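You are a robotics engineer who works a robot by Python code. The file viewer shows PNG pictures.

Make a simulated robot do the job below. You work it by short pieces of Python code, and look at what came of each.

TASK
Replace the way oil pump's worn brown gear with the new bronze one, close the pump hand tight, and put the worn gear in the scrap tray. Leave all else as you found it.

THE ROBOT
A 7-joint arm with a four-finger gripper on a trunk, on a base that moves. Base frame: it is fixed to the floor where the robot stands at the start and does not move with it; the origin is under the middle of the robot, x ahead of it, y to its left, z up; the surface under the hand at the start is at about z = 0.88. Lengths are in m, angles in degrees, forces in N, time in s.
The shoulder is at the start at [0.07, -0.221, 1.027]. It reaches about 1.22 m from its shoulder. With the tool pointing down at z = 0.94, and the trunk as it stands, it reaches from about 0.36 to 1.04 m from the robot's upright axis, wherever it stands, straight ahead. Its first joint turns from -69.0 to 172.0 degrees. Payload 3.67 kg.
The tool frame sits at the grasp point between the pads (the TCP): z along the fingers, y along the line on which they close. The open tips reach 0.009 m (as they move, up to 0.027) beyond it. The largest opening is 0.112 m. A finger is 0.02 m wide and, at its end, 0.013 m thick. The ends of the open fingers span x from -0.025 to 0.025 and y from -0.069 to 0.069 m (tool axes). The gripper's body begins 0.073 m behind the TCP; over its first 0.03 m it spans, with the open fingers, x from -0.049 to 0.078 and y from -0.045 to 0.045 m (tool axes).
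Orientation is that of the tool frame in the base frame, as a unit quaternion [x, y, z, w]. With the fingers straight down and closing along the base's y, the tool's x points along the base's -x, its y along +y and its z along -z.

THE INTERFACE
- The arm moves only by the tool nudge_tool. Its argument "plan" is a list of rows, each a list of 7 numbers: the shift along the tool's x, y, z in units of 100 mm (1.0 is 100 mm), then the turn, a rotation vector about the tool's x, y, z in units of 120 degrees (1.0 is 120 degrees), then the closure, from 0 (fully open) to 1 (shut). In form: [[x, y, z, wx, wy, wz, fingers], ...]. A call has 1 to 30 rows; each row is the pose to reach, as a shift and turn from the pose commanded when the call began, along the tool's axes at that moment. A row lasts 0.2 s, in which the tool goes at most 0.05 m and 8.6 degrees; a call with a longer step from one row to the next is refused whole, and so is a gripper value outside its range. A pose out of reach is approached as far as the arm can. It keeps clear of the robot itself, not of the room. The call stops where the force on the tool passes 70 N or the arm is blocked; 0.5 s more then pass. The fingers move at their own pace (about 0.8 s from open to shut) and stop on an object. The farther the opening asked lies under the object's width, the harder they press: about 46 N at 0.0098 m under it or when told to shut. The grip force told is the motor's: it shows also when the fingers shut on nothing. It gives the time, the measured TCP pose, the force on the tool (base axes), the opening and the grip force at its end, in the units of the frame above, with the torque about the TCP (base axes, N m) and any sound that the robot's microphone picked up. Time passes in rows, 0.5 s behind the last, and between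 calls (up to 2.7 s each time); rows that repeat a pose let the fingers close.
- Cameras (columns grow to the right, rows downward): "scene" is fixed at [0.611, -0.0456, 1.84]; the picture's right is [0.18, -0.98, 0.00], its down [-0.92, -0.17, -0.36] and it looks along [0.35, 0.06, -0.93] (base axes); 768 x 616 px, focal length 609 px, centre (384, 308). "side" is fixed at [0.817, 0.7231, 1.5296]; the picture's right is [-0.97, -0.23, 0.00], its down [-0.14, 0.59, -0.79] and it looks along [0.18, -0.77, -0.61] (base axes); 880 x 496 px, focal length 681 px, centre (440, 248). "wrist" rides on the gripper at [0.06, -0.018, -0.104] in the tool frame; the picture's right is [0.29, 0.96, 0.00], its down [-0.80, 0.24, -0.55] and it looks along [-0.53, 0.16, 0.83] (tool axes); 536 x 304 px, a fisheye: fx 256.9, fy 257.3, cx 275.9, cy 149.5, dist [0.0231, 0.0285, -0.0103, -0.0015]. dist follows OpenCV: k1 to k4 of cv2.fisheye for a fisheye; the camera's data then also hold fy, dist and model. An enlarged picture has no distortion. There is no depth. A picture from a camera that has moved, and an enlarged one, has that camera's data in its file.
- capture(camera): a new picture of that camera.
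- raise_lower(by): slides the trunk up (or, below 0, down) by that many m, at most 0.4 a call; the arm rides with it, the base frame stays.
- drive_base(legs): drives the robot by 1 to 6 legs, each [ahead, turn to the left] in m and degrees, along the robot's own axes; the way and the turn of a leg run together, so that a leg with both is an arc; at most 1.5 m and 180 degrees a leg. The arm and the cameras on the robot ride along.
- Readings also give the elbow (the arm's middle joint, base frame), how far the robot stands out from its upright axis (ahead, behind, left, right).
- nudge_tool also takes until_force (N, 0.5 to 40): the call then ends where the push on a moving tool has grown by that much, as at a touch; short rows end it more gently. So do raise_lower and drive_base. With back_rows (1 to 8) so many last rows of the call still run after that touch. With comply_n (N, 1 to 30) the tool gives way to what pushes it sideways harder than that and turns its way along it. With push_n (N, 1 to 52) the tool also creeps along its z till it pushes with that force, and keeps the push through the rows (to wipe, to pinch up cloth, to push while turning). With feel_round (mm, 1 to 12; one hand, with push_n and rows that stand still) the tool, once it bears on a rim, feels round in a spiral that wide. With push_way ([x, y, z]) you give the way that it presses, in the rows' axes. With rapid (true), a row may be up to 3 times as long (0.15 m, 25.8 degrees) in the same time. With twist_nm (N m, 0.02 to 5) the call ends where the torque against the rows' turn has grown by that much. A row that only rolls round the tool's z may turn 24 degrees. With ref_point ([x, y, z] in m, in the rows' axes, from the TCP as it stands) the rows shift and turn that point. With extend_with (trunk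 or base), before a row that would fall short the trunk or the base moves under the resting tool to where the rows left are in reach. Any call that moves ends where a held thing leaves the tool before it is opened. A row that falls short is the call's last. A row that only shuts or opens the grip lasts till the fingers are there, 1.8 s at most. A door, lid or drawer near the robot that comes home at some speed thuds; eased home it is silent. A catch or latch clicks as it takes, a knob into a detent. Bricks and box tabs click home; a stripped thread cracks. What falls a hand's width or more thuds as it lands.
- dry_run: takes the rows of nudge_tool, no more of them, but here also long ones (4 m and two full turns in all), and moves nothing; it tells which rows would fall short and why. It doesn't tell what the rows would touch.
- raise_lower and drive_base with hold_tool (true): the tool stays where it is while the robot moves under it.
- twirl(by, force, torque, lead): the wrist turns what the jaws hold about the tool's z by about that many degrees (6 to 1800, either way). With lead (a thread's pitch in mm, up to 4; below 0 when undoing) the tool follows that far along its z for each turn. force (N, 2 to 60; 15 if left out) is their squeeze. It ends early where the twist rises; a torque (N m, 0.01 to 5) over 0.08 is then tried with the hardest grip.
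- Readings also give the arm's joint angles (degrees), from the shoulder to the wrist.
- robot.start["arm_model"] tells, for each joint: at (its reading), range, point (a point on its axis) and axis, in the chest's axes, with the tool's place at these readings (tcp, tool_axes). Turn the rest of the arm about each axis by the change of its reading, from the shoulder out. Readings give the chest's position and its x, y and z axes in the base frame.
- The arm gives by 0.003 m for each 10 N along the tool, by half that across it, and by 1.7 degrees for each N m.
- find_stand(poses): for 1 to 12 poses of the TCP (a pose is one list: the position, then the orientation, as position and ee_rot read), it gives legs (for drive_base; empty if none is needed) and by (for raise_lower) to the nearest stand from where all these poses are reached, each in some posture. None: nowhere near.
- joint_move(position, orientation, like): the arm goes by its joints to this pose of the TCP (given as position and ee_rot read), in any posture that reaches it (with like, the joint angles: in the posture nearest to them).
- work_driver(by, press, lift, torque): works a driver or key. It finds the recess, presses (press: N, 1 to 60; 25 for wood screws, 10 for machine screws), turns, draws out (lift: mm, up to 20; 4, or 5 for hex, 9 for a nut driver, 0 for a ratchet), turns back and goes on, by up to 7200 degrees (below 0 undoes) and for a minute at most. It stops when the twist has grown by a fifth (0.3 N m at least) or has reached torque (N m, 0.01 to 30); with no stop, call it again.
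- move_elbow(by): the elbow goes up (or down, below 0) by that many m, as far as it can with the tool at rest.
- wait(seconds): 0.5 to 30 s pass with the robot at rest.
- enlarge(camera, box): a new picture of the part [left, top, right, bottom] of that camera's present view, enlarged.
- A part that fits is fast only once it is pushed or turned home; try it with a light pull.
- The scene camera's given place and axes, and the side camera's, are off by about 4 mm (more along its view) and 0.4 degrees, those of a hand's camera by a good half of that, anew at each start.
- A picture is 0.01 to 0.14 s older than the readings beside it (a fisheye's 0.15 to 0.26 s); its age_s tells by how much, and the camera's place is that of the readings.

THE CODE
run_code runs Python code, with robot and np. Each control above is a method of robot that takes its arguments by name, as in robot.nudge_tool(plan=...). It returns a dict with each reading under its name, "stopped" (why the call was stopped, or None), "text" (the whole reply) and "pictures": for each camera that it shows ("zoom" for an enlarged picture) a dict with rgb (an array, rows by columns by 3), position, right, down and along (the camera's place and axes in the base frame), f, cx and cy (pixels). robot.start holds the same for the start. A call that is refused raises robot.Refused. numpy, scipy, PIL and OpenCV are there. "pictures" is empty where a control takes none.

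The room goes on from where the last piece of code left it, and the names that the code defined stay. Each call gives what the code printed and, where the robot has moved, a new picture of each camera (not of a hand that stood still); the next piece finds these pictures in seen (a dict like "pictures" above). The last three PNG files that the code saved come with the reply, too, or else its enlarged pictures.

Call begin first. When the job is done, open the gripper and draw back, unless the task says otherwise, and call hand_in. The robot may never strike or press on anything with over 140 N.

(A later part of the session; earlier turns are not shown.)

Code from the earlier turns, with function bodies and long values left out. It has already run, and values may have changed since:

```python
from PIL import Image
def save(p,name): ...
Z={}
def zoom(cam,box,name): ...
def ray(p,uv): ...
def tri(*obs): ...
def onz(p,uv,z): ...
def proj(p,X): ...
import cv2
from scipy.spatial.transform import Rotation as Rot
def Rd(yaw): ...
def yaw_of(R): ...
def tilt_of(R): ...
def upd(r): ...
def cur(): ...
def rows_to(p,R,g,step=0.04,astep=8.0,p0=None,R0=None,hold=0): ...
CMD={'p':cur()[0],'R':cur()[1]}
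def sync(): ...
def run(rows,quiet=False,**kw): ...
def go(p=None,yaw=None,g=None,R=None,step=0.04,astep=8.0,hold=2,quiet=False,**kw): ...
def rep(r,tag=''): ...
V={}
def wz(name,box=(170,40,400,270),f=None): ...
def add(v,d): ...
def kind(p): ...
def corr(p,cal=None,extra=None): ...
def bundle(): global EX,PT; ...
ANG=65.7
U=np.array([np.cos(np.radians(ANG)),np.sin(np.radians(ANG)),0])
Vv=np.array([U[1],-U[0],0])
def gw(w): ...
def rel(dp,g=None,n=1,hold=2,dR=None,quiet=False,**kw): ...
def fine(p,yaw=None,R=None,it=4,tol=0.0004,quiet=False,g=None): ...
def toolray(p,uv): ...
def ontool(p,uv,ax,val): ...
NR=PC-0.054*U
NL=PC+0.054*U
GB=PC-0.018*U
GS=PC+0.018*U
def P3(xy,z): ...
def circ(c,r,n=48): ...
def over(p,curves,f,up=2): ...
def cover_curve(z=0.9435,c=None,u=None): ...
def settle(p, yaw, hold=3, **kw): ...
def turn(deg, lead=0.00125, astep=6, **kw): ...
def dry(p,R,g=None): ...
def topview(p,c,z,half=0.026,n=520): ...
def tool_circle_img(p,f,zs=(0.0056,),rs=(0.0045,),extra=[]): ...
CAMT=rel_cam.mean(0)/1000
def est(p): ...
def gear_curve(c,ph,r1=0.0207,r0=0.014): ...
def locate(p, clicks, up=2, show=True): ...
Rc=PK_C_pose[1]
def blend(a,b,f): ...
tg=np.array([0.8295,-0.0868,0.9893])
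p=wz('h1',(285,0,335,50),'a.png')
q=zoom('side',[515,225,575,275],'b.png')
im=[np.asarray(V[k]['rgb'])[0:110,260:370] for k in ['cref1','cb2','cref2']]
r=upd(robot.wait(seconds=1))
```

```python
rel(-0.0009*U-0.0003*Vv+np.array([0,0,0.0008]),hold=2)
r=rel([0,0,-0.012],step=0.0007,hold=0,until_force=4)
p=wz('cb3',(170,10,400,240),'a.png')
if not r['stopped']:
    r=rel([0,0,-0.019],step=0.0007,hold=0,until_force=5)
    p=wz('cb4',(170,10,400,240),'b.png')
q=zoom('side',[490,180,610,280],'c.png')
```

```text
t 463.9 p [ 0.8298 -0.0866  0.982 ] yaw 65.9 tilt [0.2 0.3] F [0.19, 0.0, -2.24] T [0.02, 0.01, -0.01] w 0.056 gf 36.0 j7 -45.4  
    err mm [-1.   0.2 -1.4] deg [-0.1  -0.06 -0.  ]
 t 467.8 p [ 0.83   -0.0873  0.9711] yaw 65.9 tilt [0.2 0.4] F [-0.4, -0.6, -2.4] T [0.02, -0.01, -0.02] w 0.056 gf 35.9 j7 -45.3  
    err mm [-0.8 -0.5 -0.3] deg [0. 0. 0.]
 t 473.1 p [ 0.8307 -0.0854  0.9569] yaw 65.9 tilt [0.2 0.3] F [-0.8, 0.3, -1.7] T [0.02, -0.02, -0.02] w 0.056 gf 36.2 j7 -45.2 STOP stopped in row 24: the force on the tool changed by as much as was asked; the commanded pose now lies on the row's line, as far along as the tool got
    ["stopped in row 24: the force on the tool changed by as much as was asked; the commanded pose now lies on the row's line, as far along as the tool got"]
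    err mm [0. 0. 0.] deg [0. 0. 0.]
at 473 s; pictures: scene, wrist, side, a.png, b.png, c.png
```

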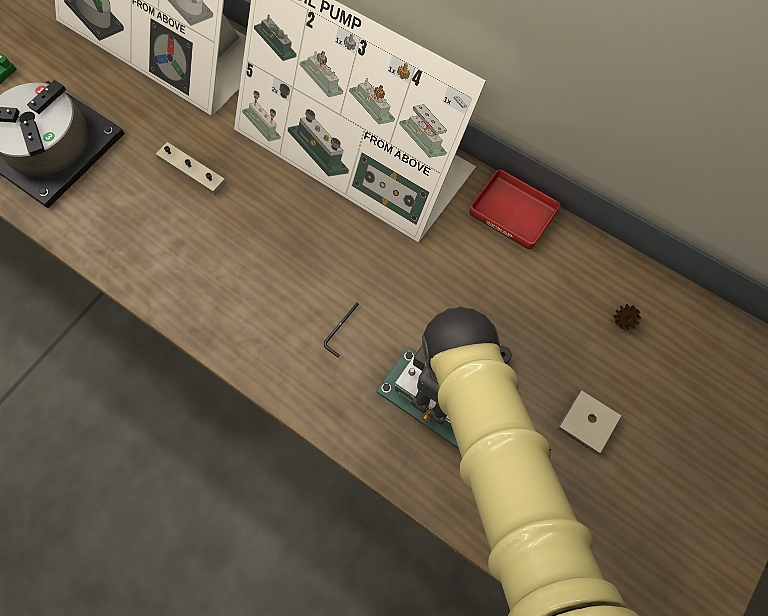

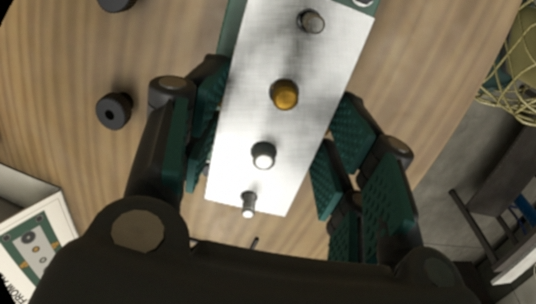

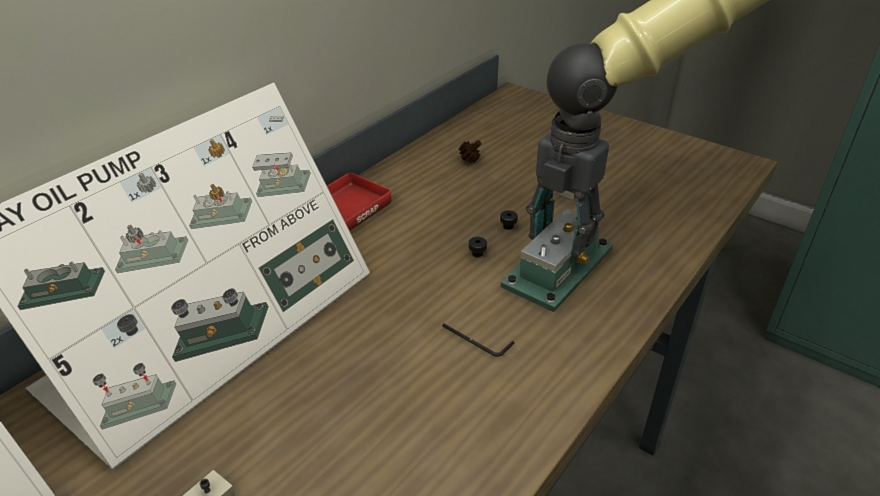

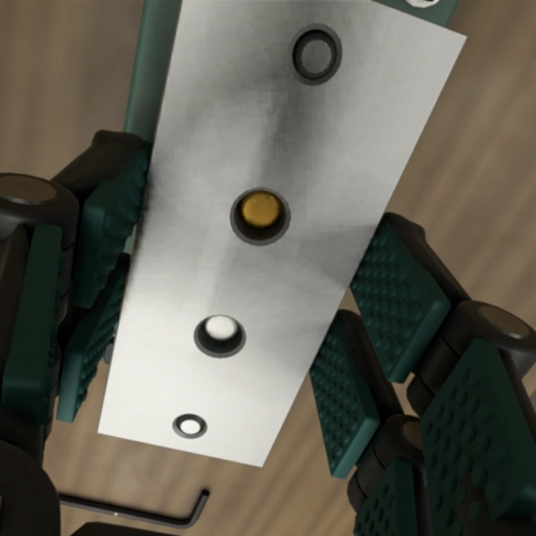

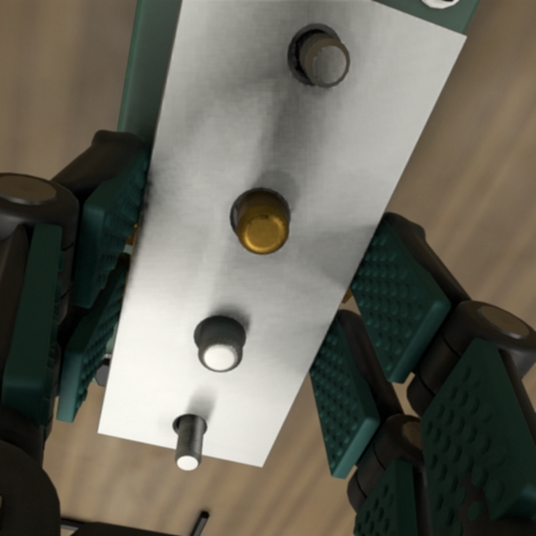

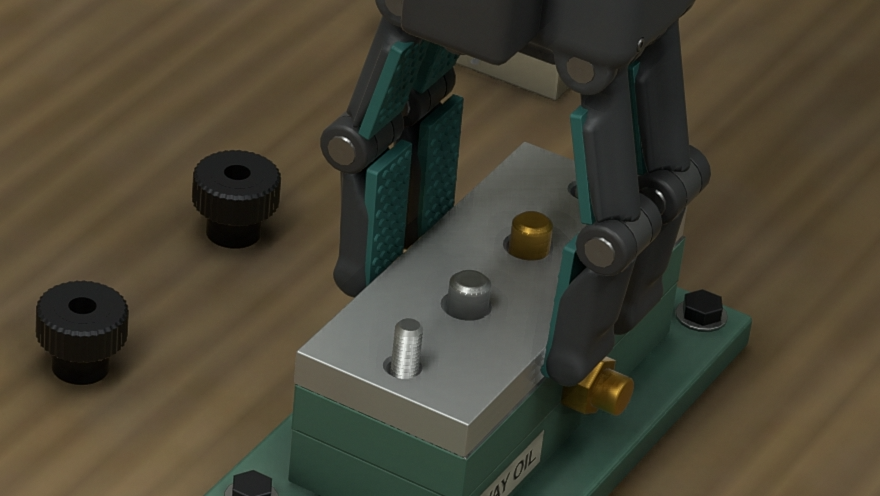

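```python
rel(-0.0006*Vv,hold=3)
rel([0,0,0],g=gw(0.055),hold=3,quiet=True)
rel([0,0,0],g=gw(0.070),hold=3,quiet=True)
rel([0,0,0.06],step=0.012,quiet=True)
p=wz('cb5',(170,10,400,220))
over(p,[cover_curve(),circ(P3(GB,0.9524),0.005),circ(P3(GS,0.9524),0.005),circ(P3(NR,0.9595),0.003),circ(P3(NL,0.9595),0.003)],'a.png')
sync()
NRp=np.array([0.9180,-0.1743,0]); NLp=np.array([0.9542,-0.0927,0])
go(P3(NRp,1.0),yaw=ANG,g=gw(0.042),step=0.03,hold=3)
CMD['p']=0.4*CMD['p']+0.6*cur()[0]
go(P3(NRp,0.9185),yaw=ANG,step=0.012,hold=3)
def tcam(p):
    # wrist picture with the camera put at its fixed place on the tool
    q=dict(p); t,R=p['tcp']; q['position']=t+R.apply(CAMT); return q
p=wz('pn1',(220,70,340,190)); tool_circle_img(tcam(p),'b.png',(0.0105,0.0105),(0.0042,0.014))
q=zoom('side',[490,190,610,280],'c.png')
over(q,[cover_curve(),cover_curve(0.9315)],'c.png',up=1)
```

```text
t 473.9 p [ 0.8299 -0.0862  0.9578] yaw 65.9 tilt [0.2 0.3] F [0.45, -0.05, -1.84] T [0.05, -0.05, 0.02] w 0.056 gf 36.4 j7 -45.1  
    err mm [-0.3 -1.   0.9] deg [-0.  0. -0.]
 t 479.7 p [ 0.9167 -0.1728  0.9999] yaw 65.5 tilt [ 0.1 -0.1] F [0.15, -0.17, -0.22] T [0.02, 0.01, -0.03] w 0.042 gf 0.0 j7 -52.4  
    err mm [-1.3  1.5 -0.1] deg [-0.1  -0.06 -0.2 ]
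 t 481.7 p [ 0.9175 -0.1757  0.9187] yaw 65.5 tilt [ 0.1 -0.1] F [0.43, 0.29, -0.16] T [-0.01, 0.02, -0.02] w 0.042 gf 0.0 j7 -51.9  
    err mm [-0.5 -1.4  0.2] deg [-0.1  -0.06 -0.2 ]
at 482 s; pictures: scene, wrist, side, a.png, b.png, c.png
```

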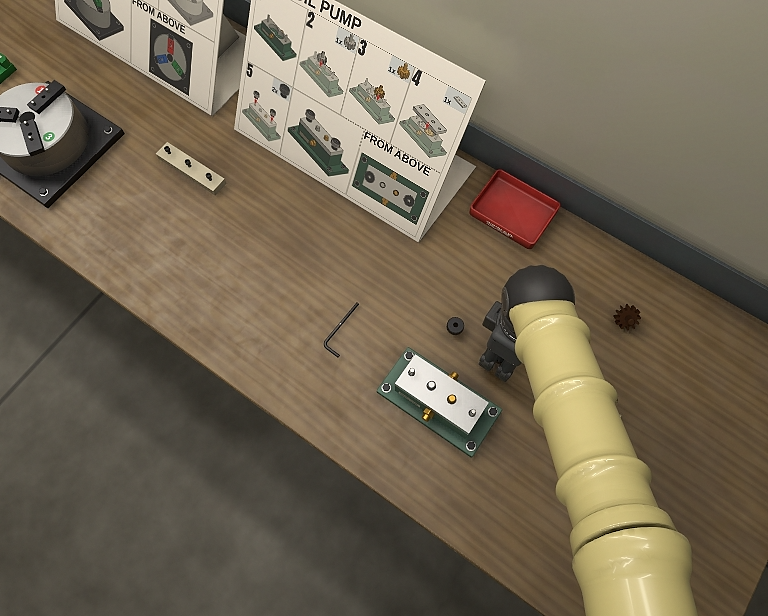

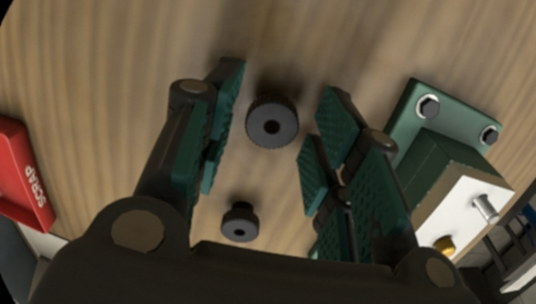

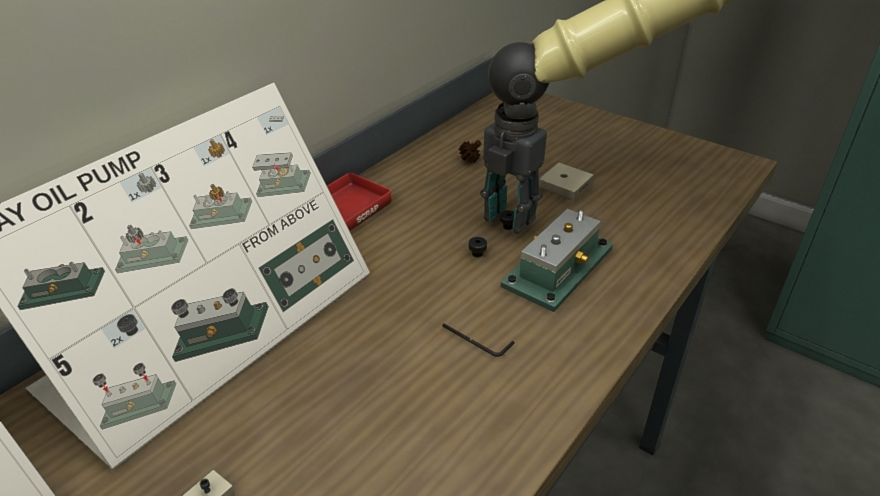

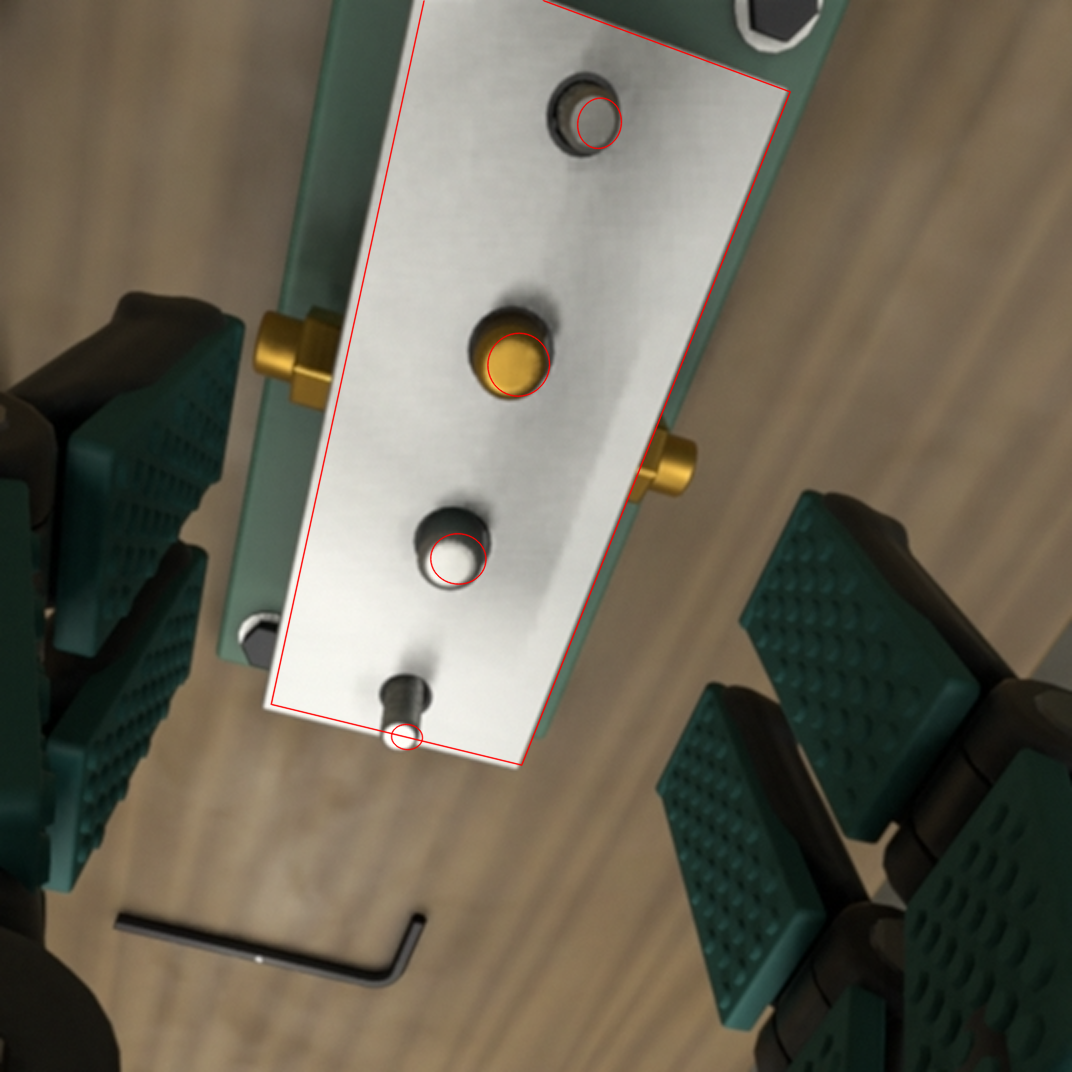

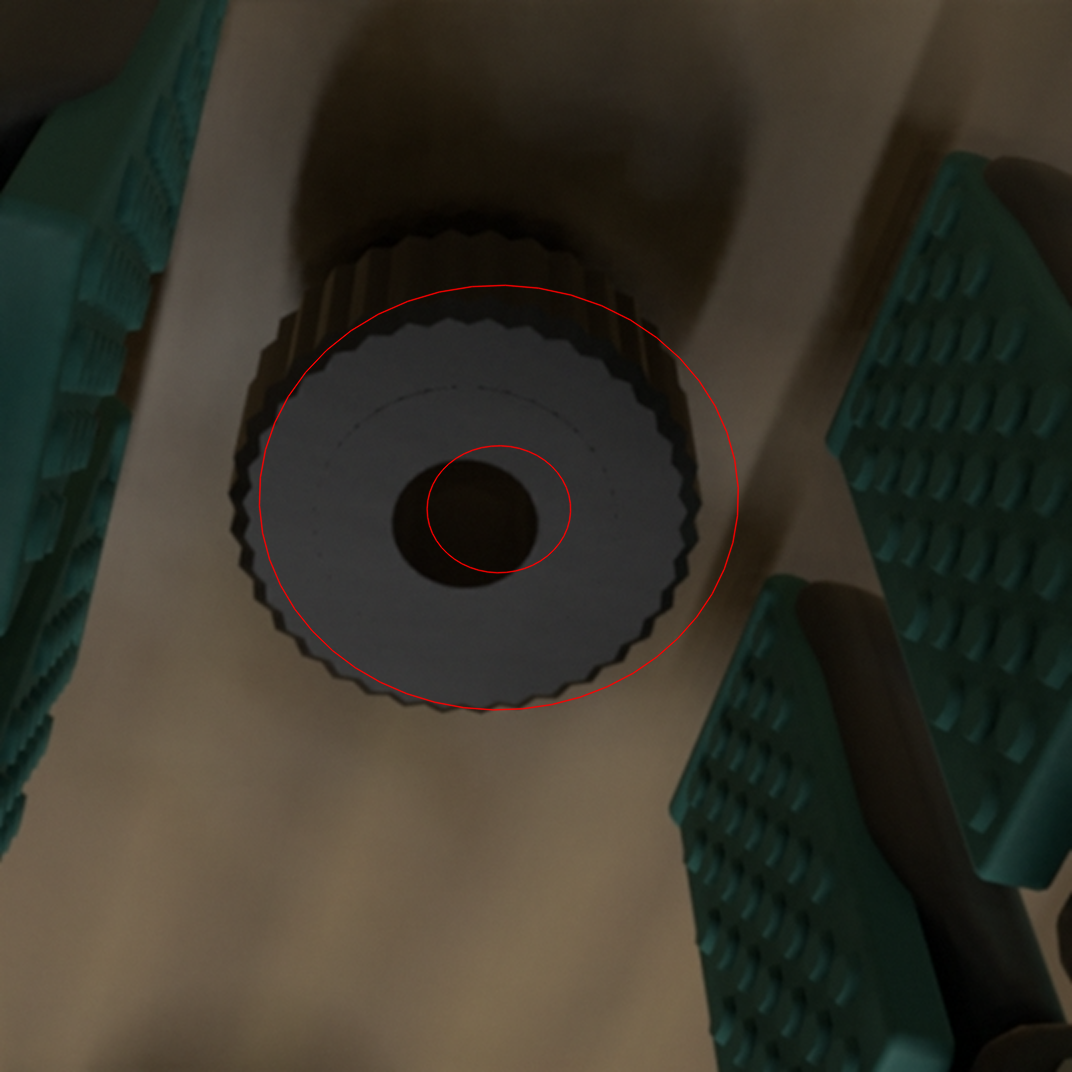

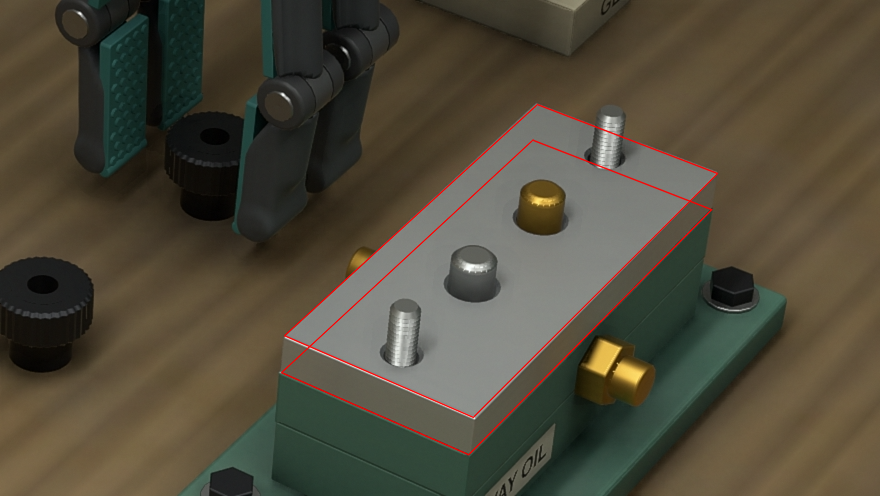

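```python
for k,uv in [('n2',(436,457)),('n5',(437,464)),('n4',(432,463)),('pn1',(465,524))]:
    print(k,ontool(tcam(V[k]),(uv[0]/2-0.25,uv[1]/2-0.25),2,0.0105)*1000)
e=ontool(tcam(V['pn1']),(465/2-0.25,524/2-0.25),2,0.0105)-ontool(tcam(V['n5']),(437/2-0.25,464/2-0.25),2,0.0105)
rel(CMD['R'].apply([e[0],e[1],0]),g=gw(0.033),hold=3)
rel([0,0,0],g=gw(0.0255),hold=4,quiet=True)
rel([0,0,0],g=gw(0.019),hold=4)
rel([0,0,0.10],step=0.02,quiet=True)
sync()
go(P3(NR,1.015),yaw=ANG,step=0.03,hold=3)
CMD['p']=0.4*CMD['p']+0.6*cur()[0]
go(P3(NR,0.999),yaw=ANG,step=0.005,hold=3)
p=wz('nr1',(200,20,380,200)); print((est(p)[0]-NR)*1000)
over(p,[cover_curve(),circ(P3(GB,0.9524),0.005),circ(PT['boltRf'],0.005),circ(PT['boltRb'],0.005),circ(P3(NR,0.9595),0.004)],'a.png')
q=zoom('side',[555,185,605,230],'b.png'); t=est(p)[0]
over(q,[circ(P3(NR,0.9595),0.004),circ(P3(NR,t[2]-0.0345),0.008)],'b.png',up=1)
```

```text
n2 [ 0.4727 -0.9536 10.5   ]
n5 [ 0.1877 -0.9703 10.5   ]
n4 [-0.0469 -1.457  10.5   ]
pn1 [-1.4463 -1.6258 10.5   ]
 t 482.6 p [ 0.9195 -0.174   0.9206] yaw 65.5 tilt [ 0.1 -0.1] F [0.35, -0.3, -0.16] T [-0.01, 0.0, -0.01] w 0.0329 gf 0.0 j7 -51.9  
    err mm [ 0.2 -0.9  2.1] deg [-0.1  -0.06 -0.2 ]
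 t 485.4 p [ 0.9189 -0.1726  0.919 ] yaw 65.5 tilt [ 0.1 -0.1] F [0.02, -0.01, -0.01] T [0.01, 0.0, 0.03] w 0.0257 gf 23.7 j7 -51.9  
    err mm [-0.4  0.5  0.5] deg [-0.1  -0.06 -0.2 ]
 t 488.7 p [ 0.8073 -0.1388  1.0152] yaw 65.9 tilt [ 0.2 -0. ] F [-0.04, 0.43, -0.98] T [0.0, -0.01, -0.02] w 0.0257 gf 24.1 j7 -47.6  
    err mm [-1.4 -2.9  0.2] deg [-0.03 -0.16  0.22]
 t 490.2 p [ 0.8108 -0.1354  0.9992] yaw 65.9 tilt [ 0.2 -0. ] F [0.37, 0.07, -0.96] T [0.02, -0.03, 0.0] w 0.0257 gf 23.9 j7 -47.5  
    err mm [2.1 0.5 0.2] deg [-0.03 -0.16  0.22]
[  2.0478   0.76   999.3723]
at 490 s; pictures: scene, wrist, side, a.png, b.png
```

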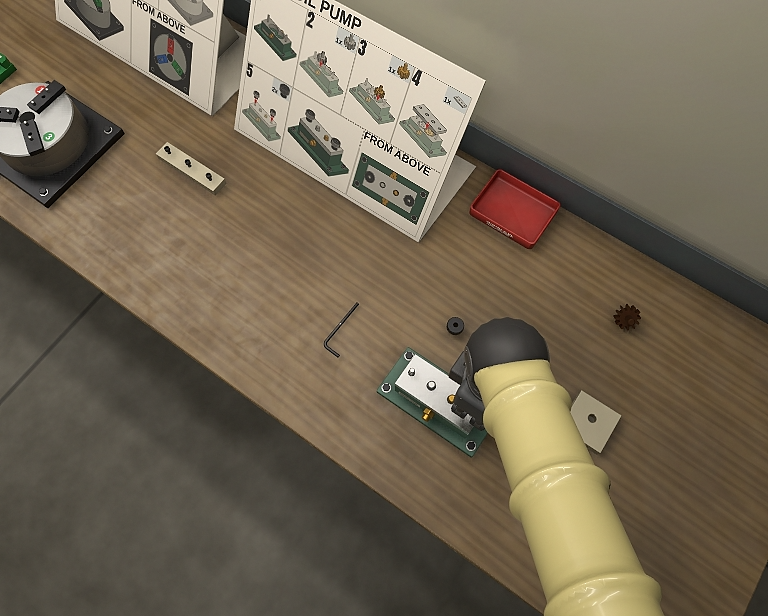

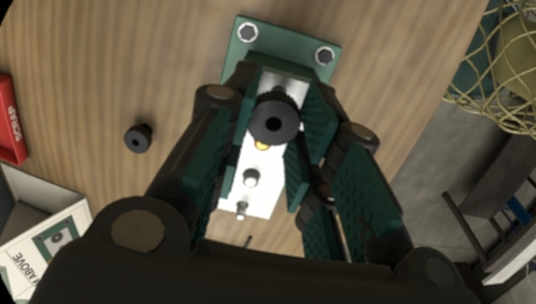

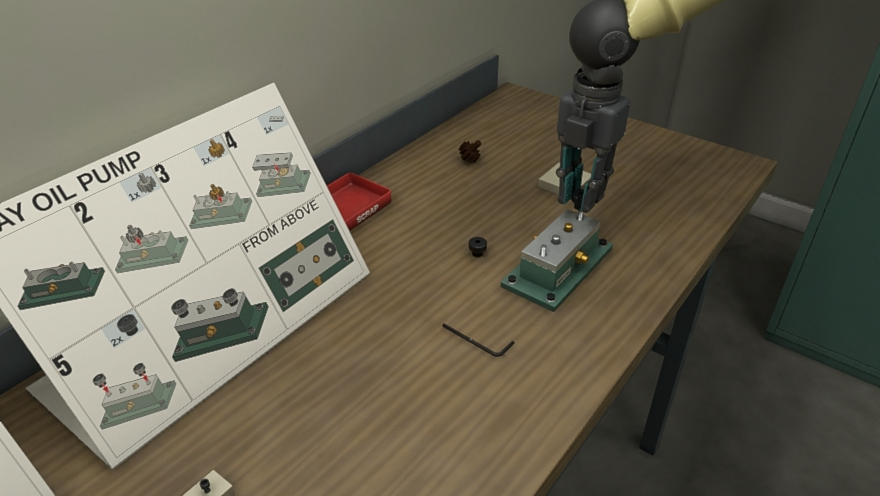

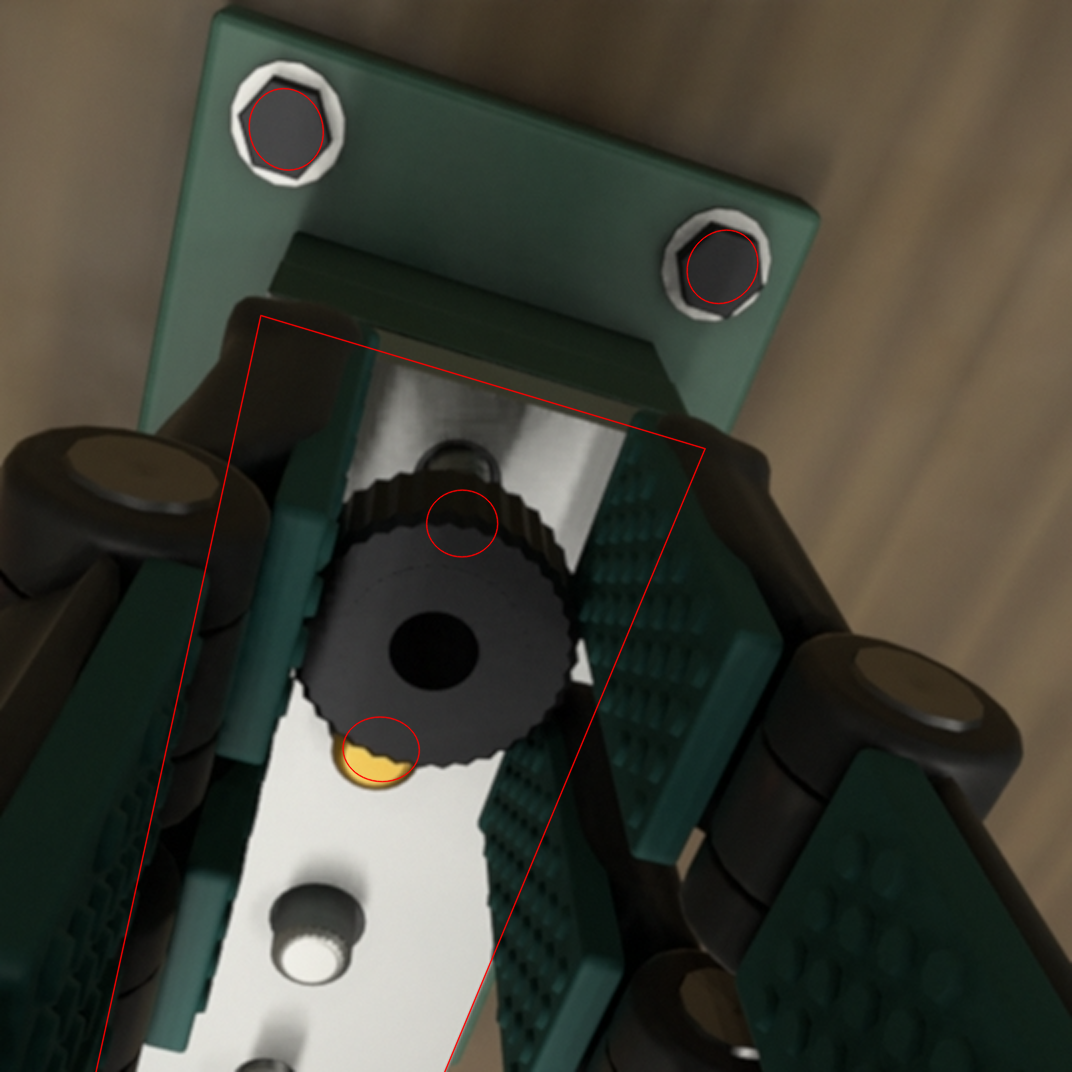

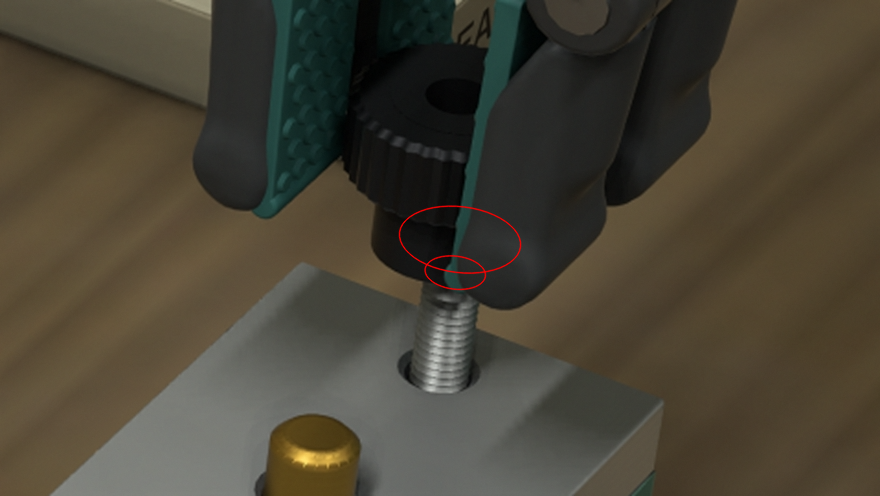

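```python
rel([-0.0027,-0.0005,-0.002],hold=3)
p=wz('nr2',(200,20,380,200)); print((est(p)[0]-NR)*1000,(est(p)[1]-NR)*1000)
over(p,[cover_curve(),circ(P3(GB,0.9524),0.005),circ(PT['boltRf'],0.005),circ(PT['boltRb'],0.005),circ(P3(NR,0.9595),0.004)],'a.png')
q=zoom('side',[555,185,605,230],'b.png'); t=est(p)[0]
over(q,[circ(P3(NR,0.9595),0.004),circ(P3(NR,t[2]-0.0345),0.008)],'b.png',up=1)
r=rel([0,0,-0.018],step=0.0006,hold=0,until_force=3)
q=zoom('side',[555,185,605,230],'c.png')
```

```text
t 491.1 p [ 0.8079 -0.1355  0.9971] yaw 65.9 tilt [ 0.2 -0. ] F [0.01, 0.03, -0.69] T [0.0, -0.03, 0.01] w 0.0257 gf 23.8 j7 -47.3  
    err mm [1.9 0.9 0.1] deg [-0.03 -0.16  0.22]
[ -0.7522   0.86   997.0223] [ -0.7262   1.3042 996.9445]
Traceback (most recent call last):
  File "code52", line 7, in <module>
    r=rel([0,0,-0.018],step=0.0006,hold=0,until_force=3)
  File "code9", line 5, in rel
    return go(CMD['p']+np.array(dp,float),R=R,g=g,hold=hold,quiet=quiet,**kw)
  File "code6", line 23, in go
    assert len(rows)<=30,len(rows)
           ^^^^^^^^^^^^^
AssertionError: 31
at 491 s; pictures: scene, wrist, side, a.png, b.png
```

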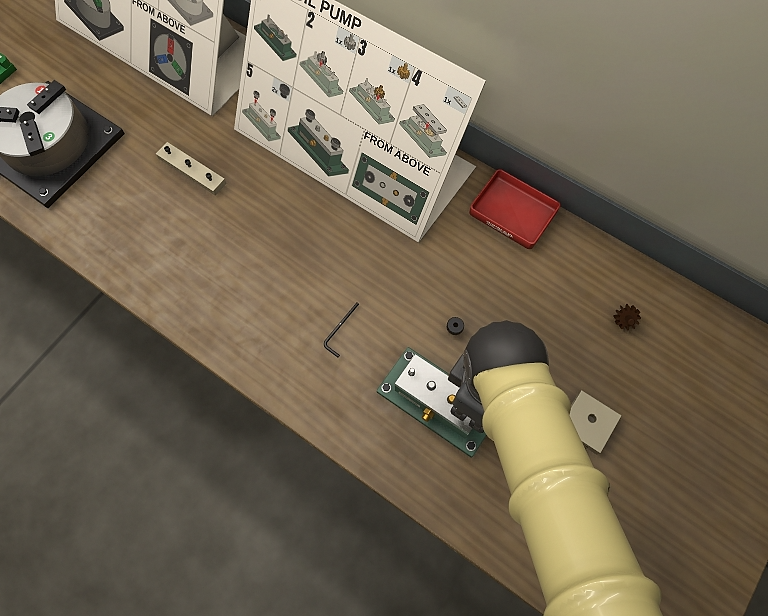

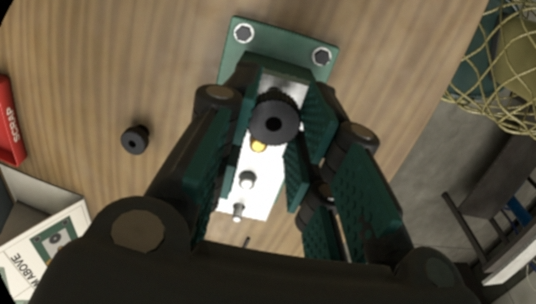

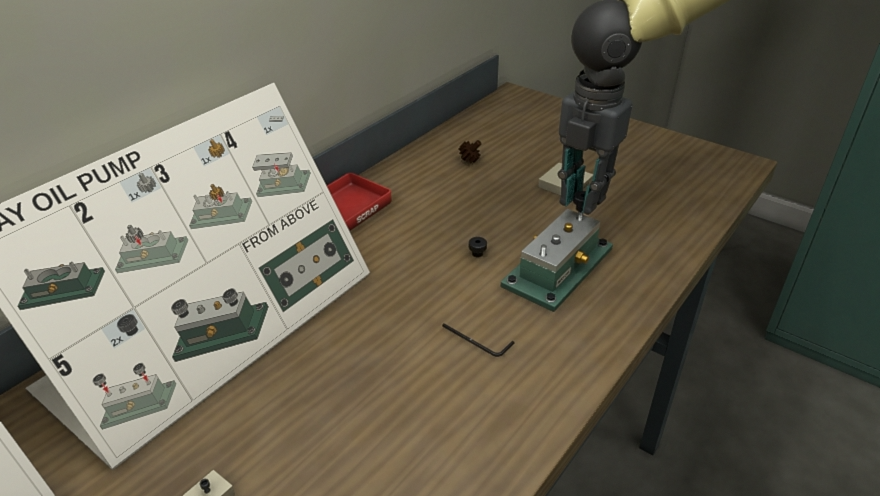

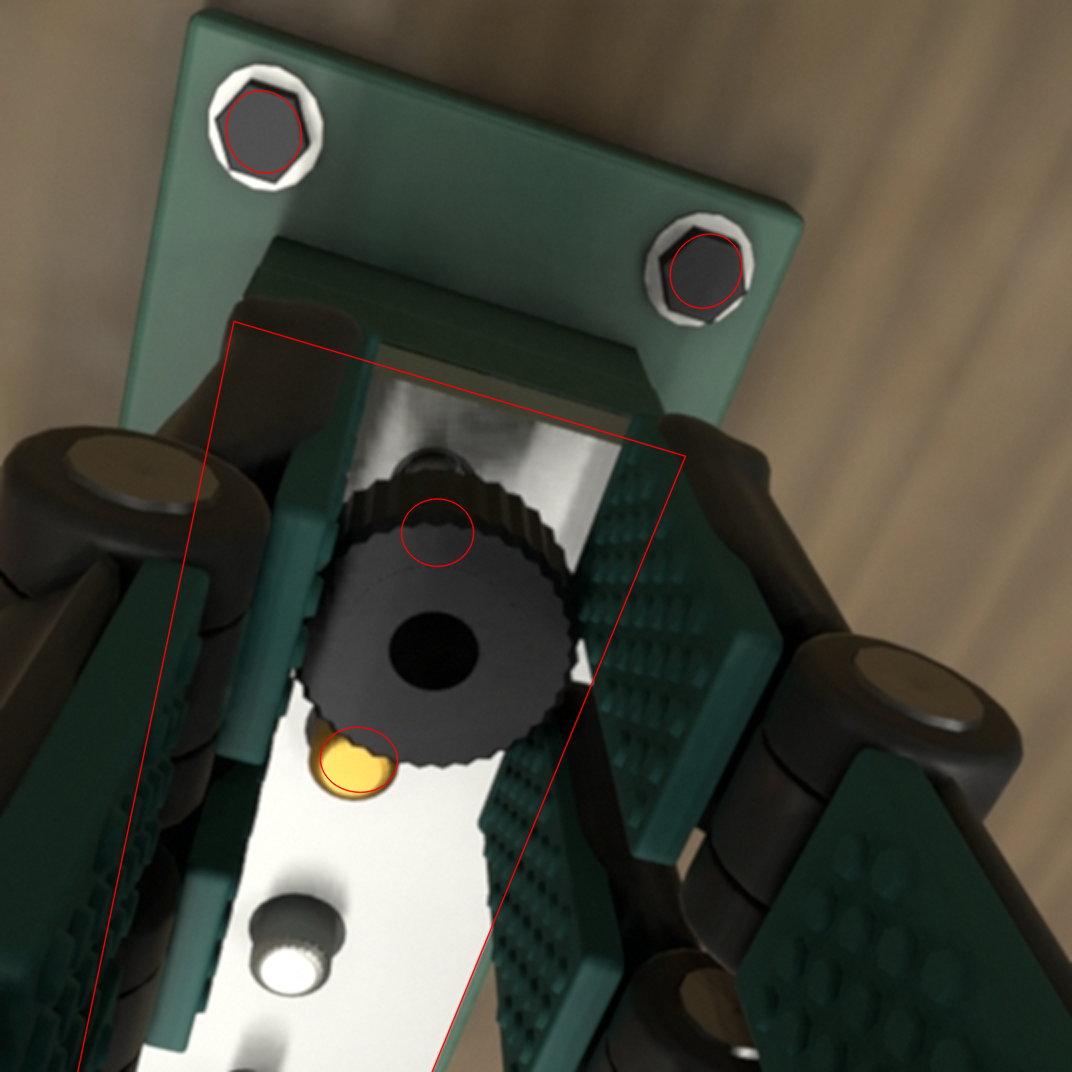

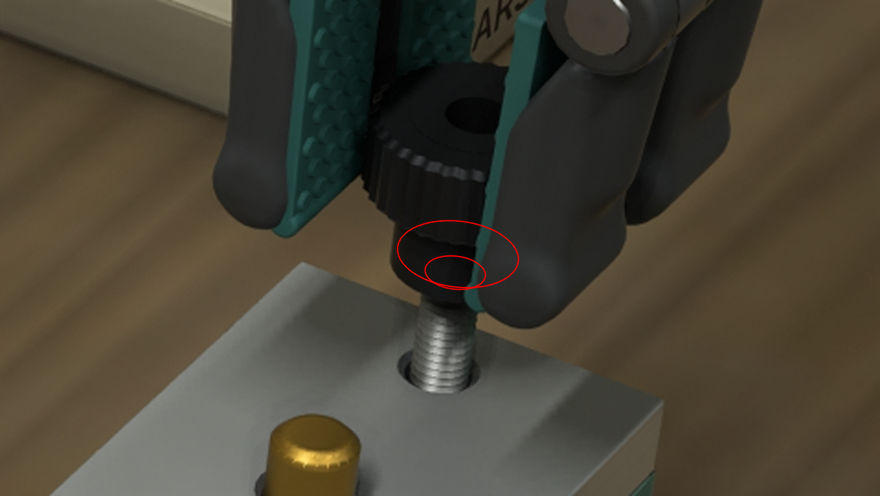

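```python
rel([0,-0.0004,0],hold=1,quiet=True)
r=rel([0,0,-0.018],step=0.0007,hold=0,until_force=3)
q=zoom('side',[555,190,605,235],'c.png')
```

```text
t 496.4 p [ 0.8084 -0.1354  0.9838] yaw 65.9 tilt [0.1 0.1] F [1.0, 2.5, -2.2] T [0.06, 0.0, -0.01] w 0.025 gf 23.5 j7 -47.3 STOP stopped in row 22: the force on the tool changed by as much as was asked; the commanded pose now lies on the row's line, as far along as the tool got
    ["stopped in row 22: the force on the tool changed by as much as was asked; the commanded pose now lies on the row's line, as far along as the tool got"]
    err mm [0. 0. 0.] deg [0. 0. 0.]
at 496 s; pictures: scene, wrist, side, c.png
```

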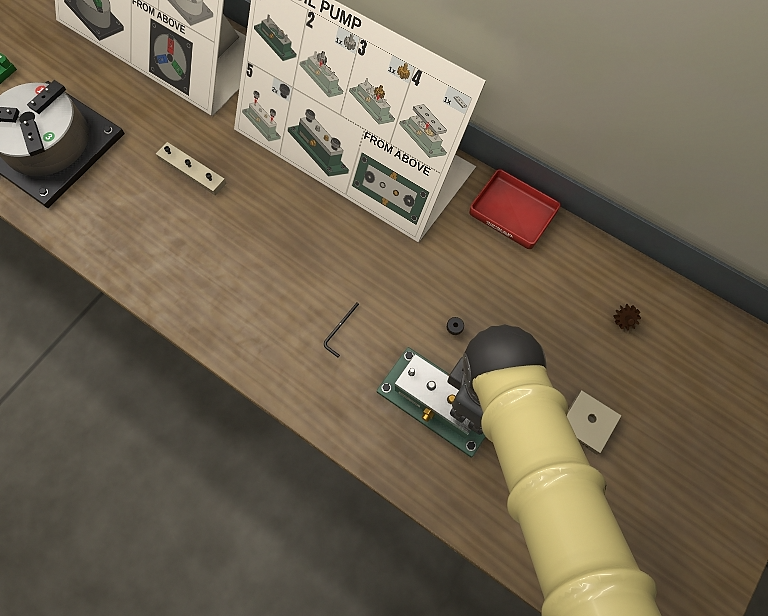

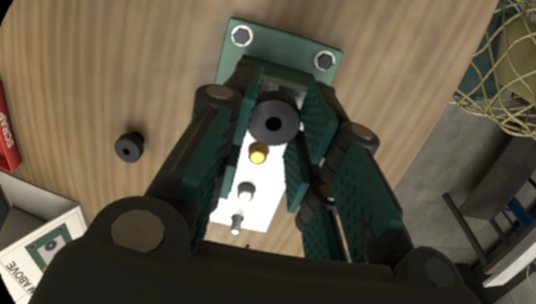

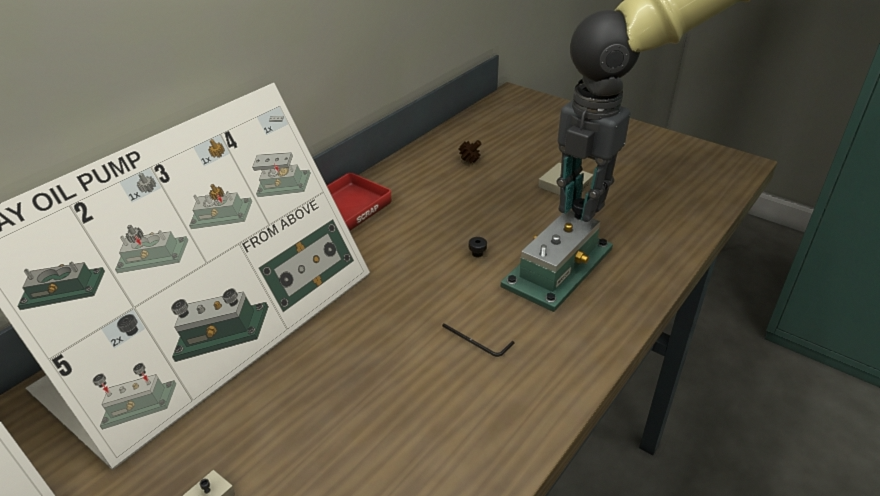

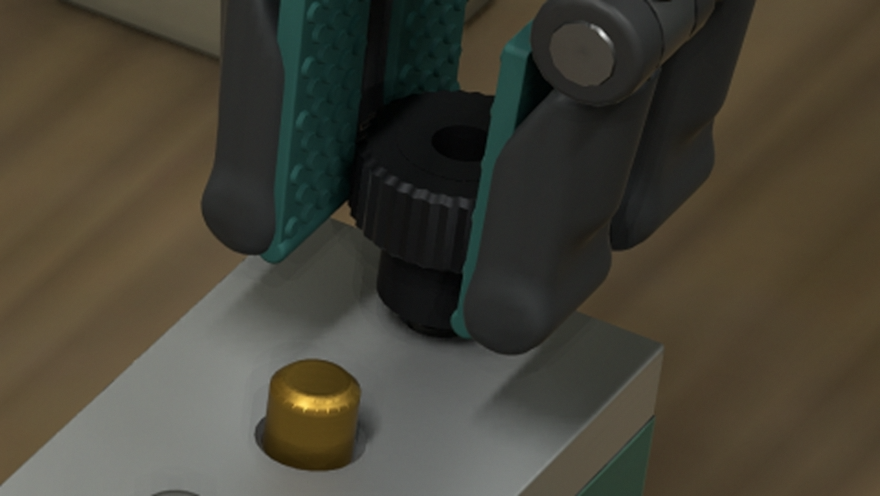

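```python
rel([0.0001,0.0004,0],hold=3)
r=rel([0,0,-0.004],step=0.0004,hold=0,until_force=4)
rel([0,0,-0.0008],hold=3)
for i in range(2):
    r=turn(-40,twist_nm=0.25,hold=3)
    if r['stopped']: break
q=zoom('side',[555,190,605,235],'c.png')
```

```text
t 497.3 p [ 0.8084 -0.1354  0.9838] yaw 65.9 tilt [0.1 0.1] F [-0.17, -1.46, 0.44] T [0.03, 0.03, 0.04] w 0.025 gf 23.6 j7 -47.2  
    err mm [-0.1 -0.4  0. ] deg [ 0.  0. -0.]
 t 499.0 p [ 0.8084 -0.1354  0.9838] yaw 65.9 tilt [0.1 0.1] F [-0.1, 0.7, 1.1] T [0.05, 0.04, 0.01] w 0.025 gf 23.2 j7 -47.3 STOP stopped in row 6: the force on the tool changed by as much as was asked; the commanded pose now lies on the row's line, as far along as the tool got
    ["stopped in row 6: the force on the tool changed by as much as was asked; the commanded pose now lies on the row's line, as far along as the tool got"]
    err mm [0. 0. 0.] deg [0. 0. 0.]
 t 499.8 p [ 0.8084 -0.1354  0.9838] yaw 65.9 tilt [0.1 0.1] F [3.62, -0.96, 0.78] T [0.02, 0.03, 0.0] w 0.025 gf 23.9 j7 -47.2  
    err mm [0.  0.  0.8] deg [ 0.  0. -0.]
 t 501.9 p [ 0.8085 -0.1355  0.9836] yaw 25.7 tilt [0.1 0. ] F [-0.32, -1.36, 0.5] T [-0.06, -0.01, -0.04] w 0.025 gf 23.2 j7 -16.5  
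    err mm [ 0.1 -0.1  0.7] deg [ 0.04  0.   -0.26]
 t 504.5 p [ 0.8085 -0.1355  0.9835] yaw -14.1 tilt [-0.  -0.1] F [-0.7, -0.39, 0.74] T [-0.01, -0.01, -0.01] w 0.025 gf 23.8 j7 13.9  
    err mm [ 0.1 -0.1  0.8] deg [-0.03  0.09 -0.05]
at 505 s; pictures: scene, wrist, side, c.png
```

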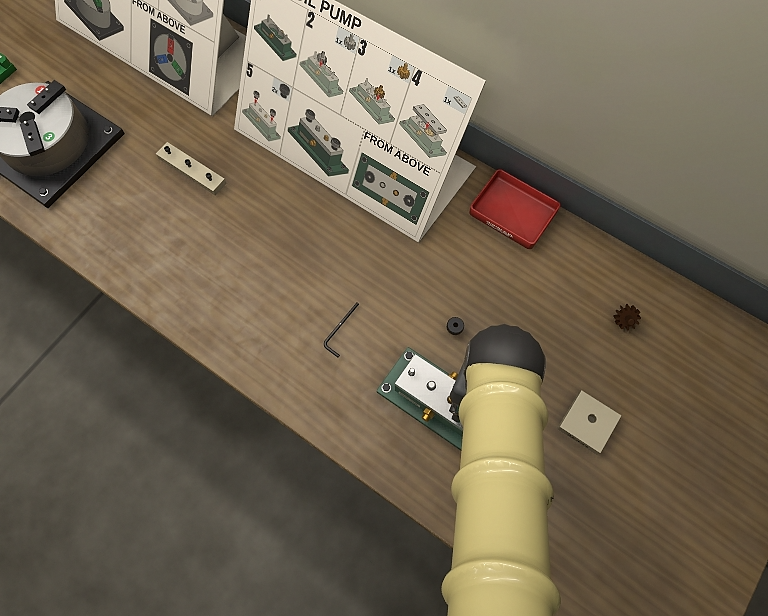

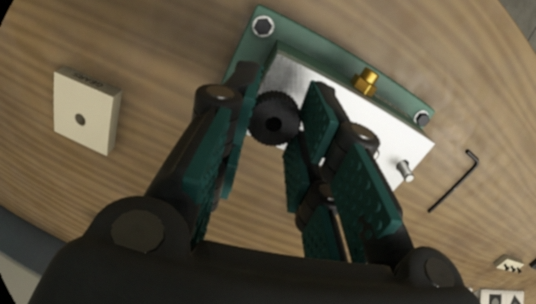

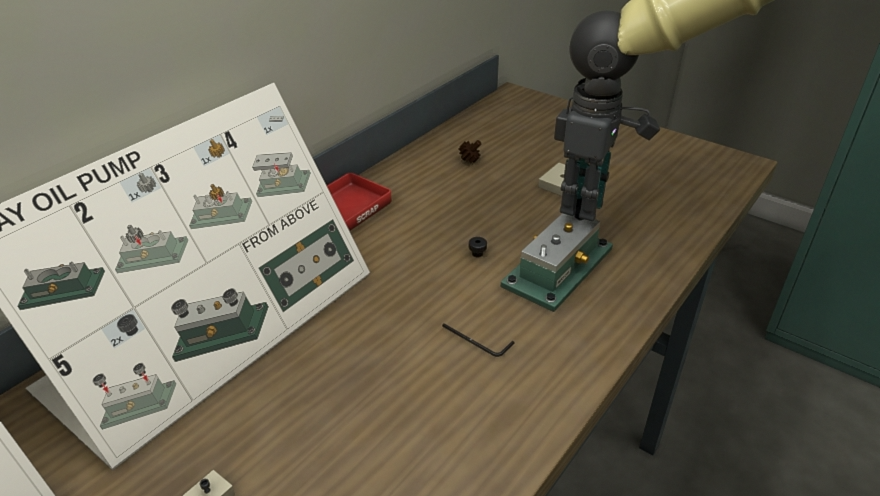

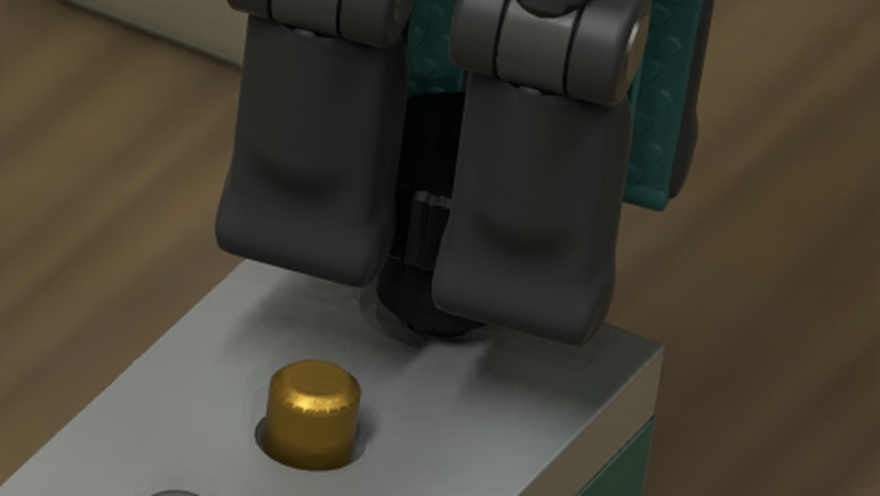

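```python
def regrip(yaw,w=0.019,dz=0):
    rel([0,0,0],g=gw(0.036),hold=3,quiet=True)
    y0=yaw_of(CMD['R']); d=(yaw-y0)
    rel([0,0,dz],dR=Rot.from_euler('z',d,degrees=True),astep=8,hold=2,quiet=True)
    return rel([0,0,0],g=gw(w),hold=4,quiet=True)
def brief(r,tag=''):
    print(tag,'p',np.array(r['position']),'yaw %.1f'%yaw_of(Rot.from_quat(r['ee_rot'])),'F',r.get('mean force',r['force']),'T',r['wrist_torque'],'w',r['grip_width'],'elbow',r['elbow'],r['stopped'] or '')
tot=80
for i in range(4):
    r=regrip(130); brief(r,'grip')
    r=turn(-150,astep=7,twist_nm=0.2,hold=3,quiet=True); brief(r,'turn')
    tot+=130-yaw_of(cur()[1])
    if r['stopped']: break
print(tot)
q=zoom('side',[555,190,605,235],'c.png')
```

```text
grip p [ 0.8066 -0.1342  0.9819] yaw 129.9 F [-0.44, -1.56, 0.7] T [0.0, 0.04, -0.01] w 0.0254 elbow [0.4201, -0.3453, 1.3918] 
turn p [ 0.8065 -0.134   0.9814] yaw -20.4 F [-0.63, -3.73, 0.31] T [-0.06, -0.01, 0.02] w 0.0254 elbow [0.3843, -0.1305, 1.4317] 
grip p [ 0.8075 -0.1341  0.9811] yaw 129.7 F [0.48, -1.12, 0.11] T [-0.04, 0.0, 0.02] w 0.0263 elbow [0.4176, -0.3479, 1.3914] 
turn p [ 0.8085 -0.1343  0.981 ] yaw -20.0 F [-0.98, -2.15, 0.08] T [-0.03, -0.02, -0.02] w 0.0257 elbow [0.3828, -0.1317, 1.4311] 
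grip p [ 0.8085 -0.1364  0.981 ] yaw 130.1 F [0.04, 0.59, 0.88] T [0.01, 0.01, 0.06] w 0.0257 elbow [0.4174, -0.3533, 1.3899] 
turn p [ 0.8079 -0.1362  0.9809] yaw -20.1 F [-1.31, 0.17, 0.23] T [0.02, 0.0, -0.04] w 0.0257 elbow [0.3842, -0.1299, 1.4338] 
grip p [ 0.8071 -0.1365  0.9809] yaw 129.9 F [-1.92, -0.59, 0.08] T [-0.02, -0.01, 0.0] w 0.0256 elbow [0.4204, -0.3498, 1.3905] 
turn p [ 0.8067 -0.1362  0.9804] yaw -20.2 F [-0.93, 0.49, 0.54] T [0.04, 0.01, -0.03] w 0.0256 elbow [0.3827, -0.1302, 1.4331] 
680.7466112040969
at 554 s; pictures: scene, wrist, side, c.png
```

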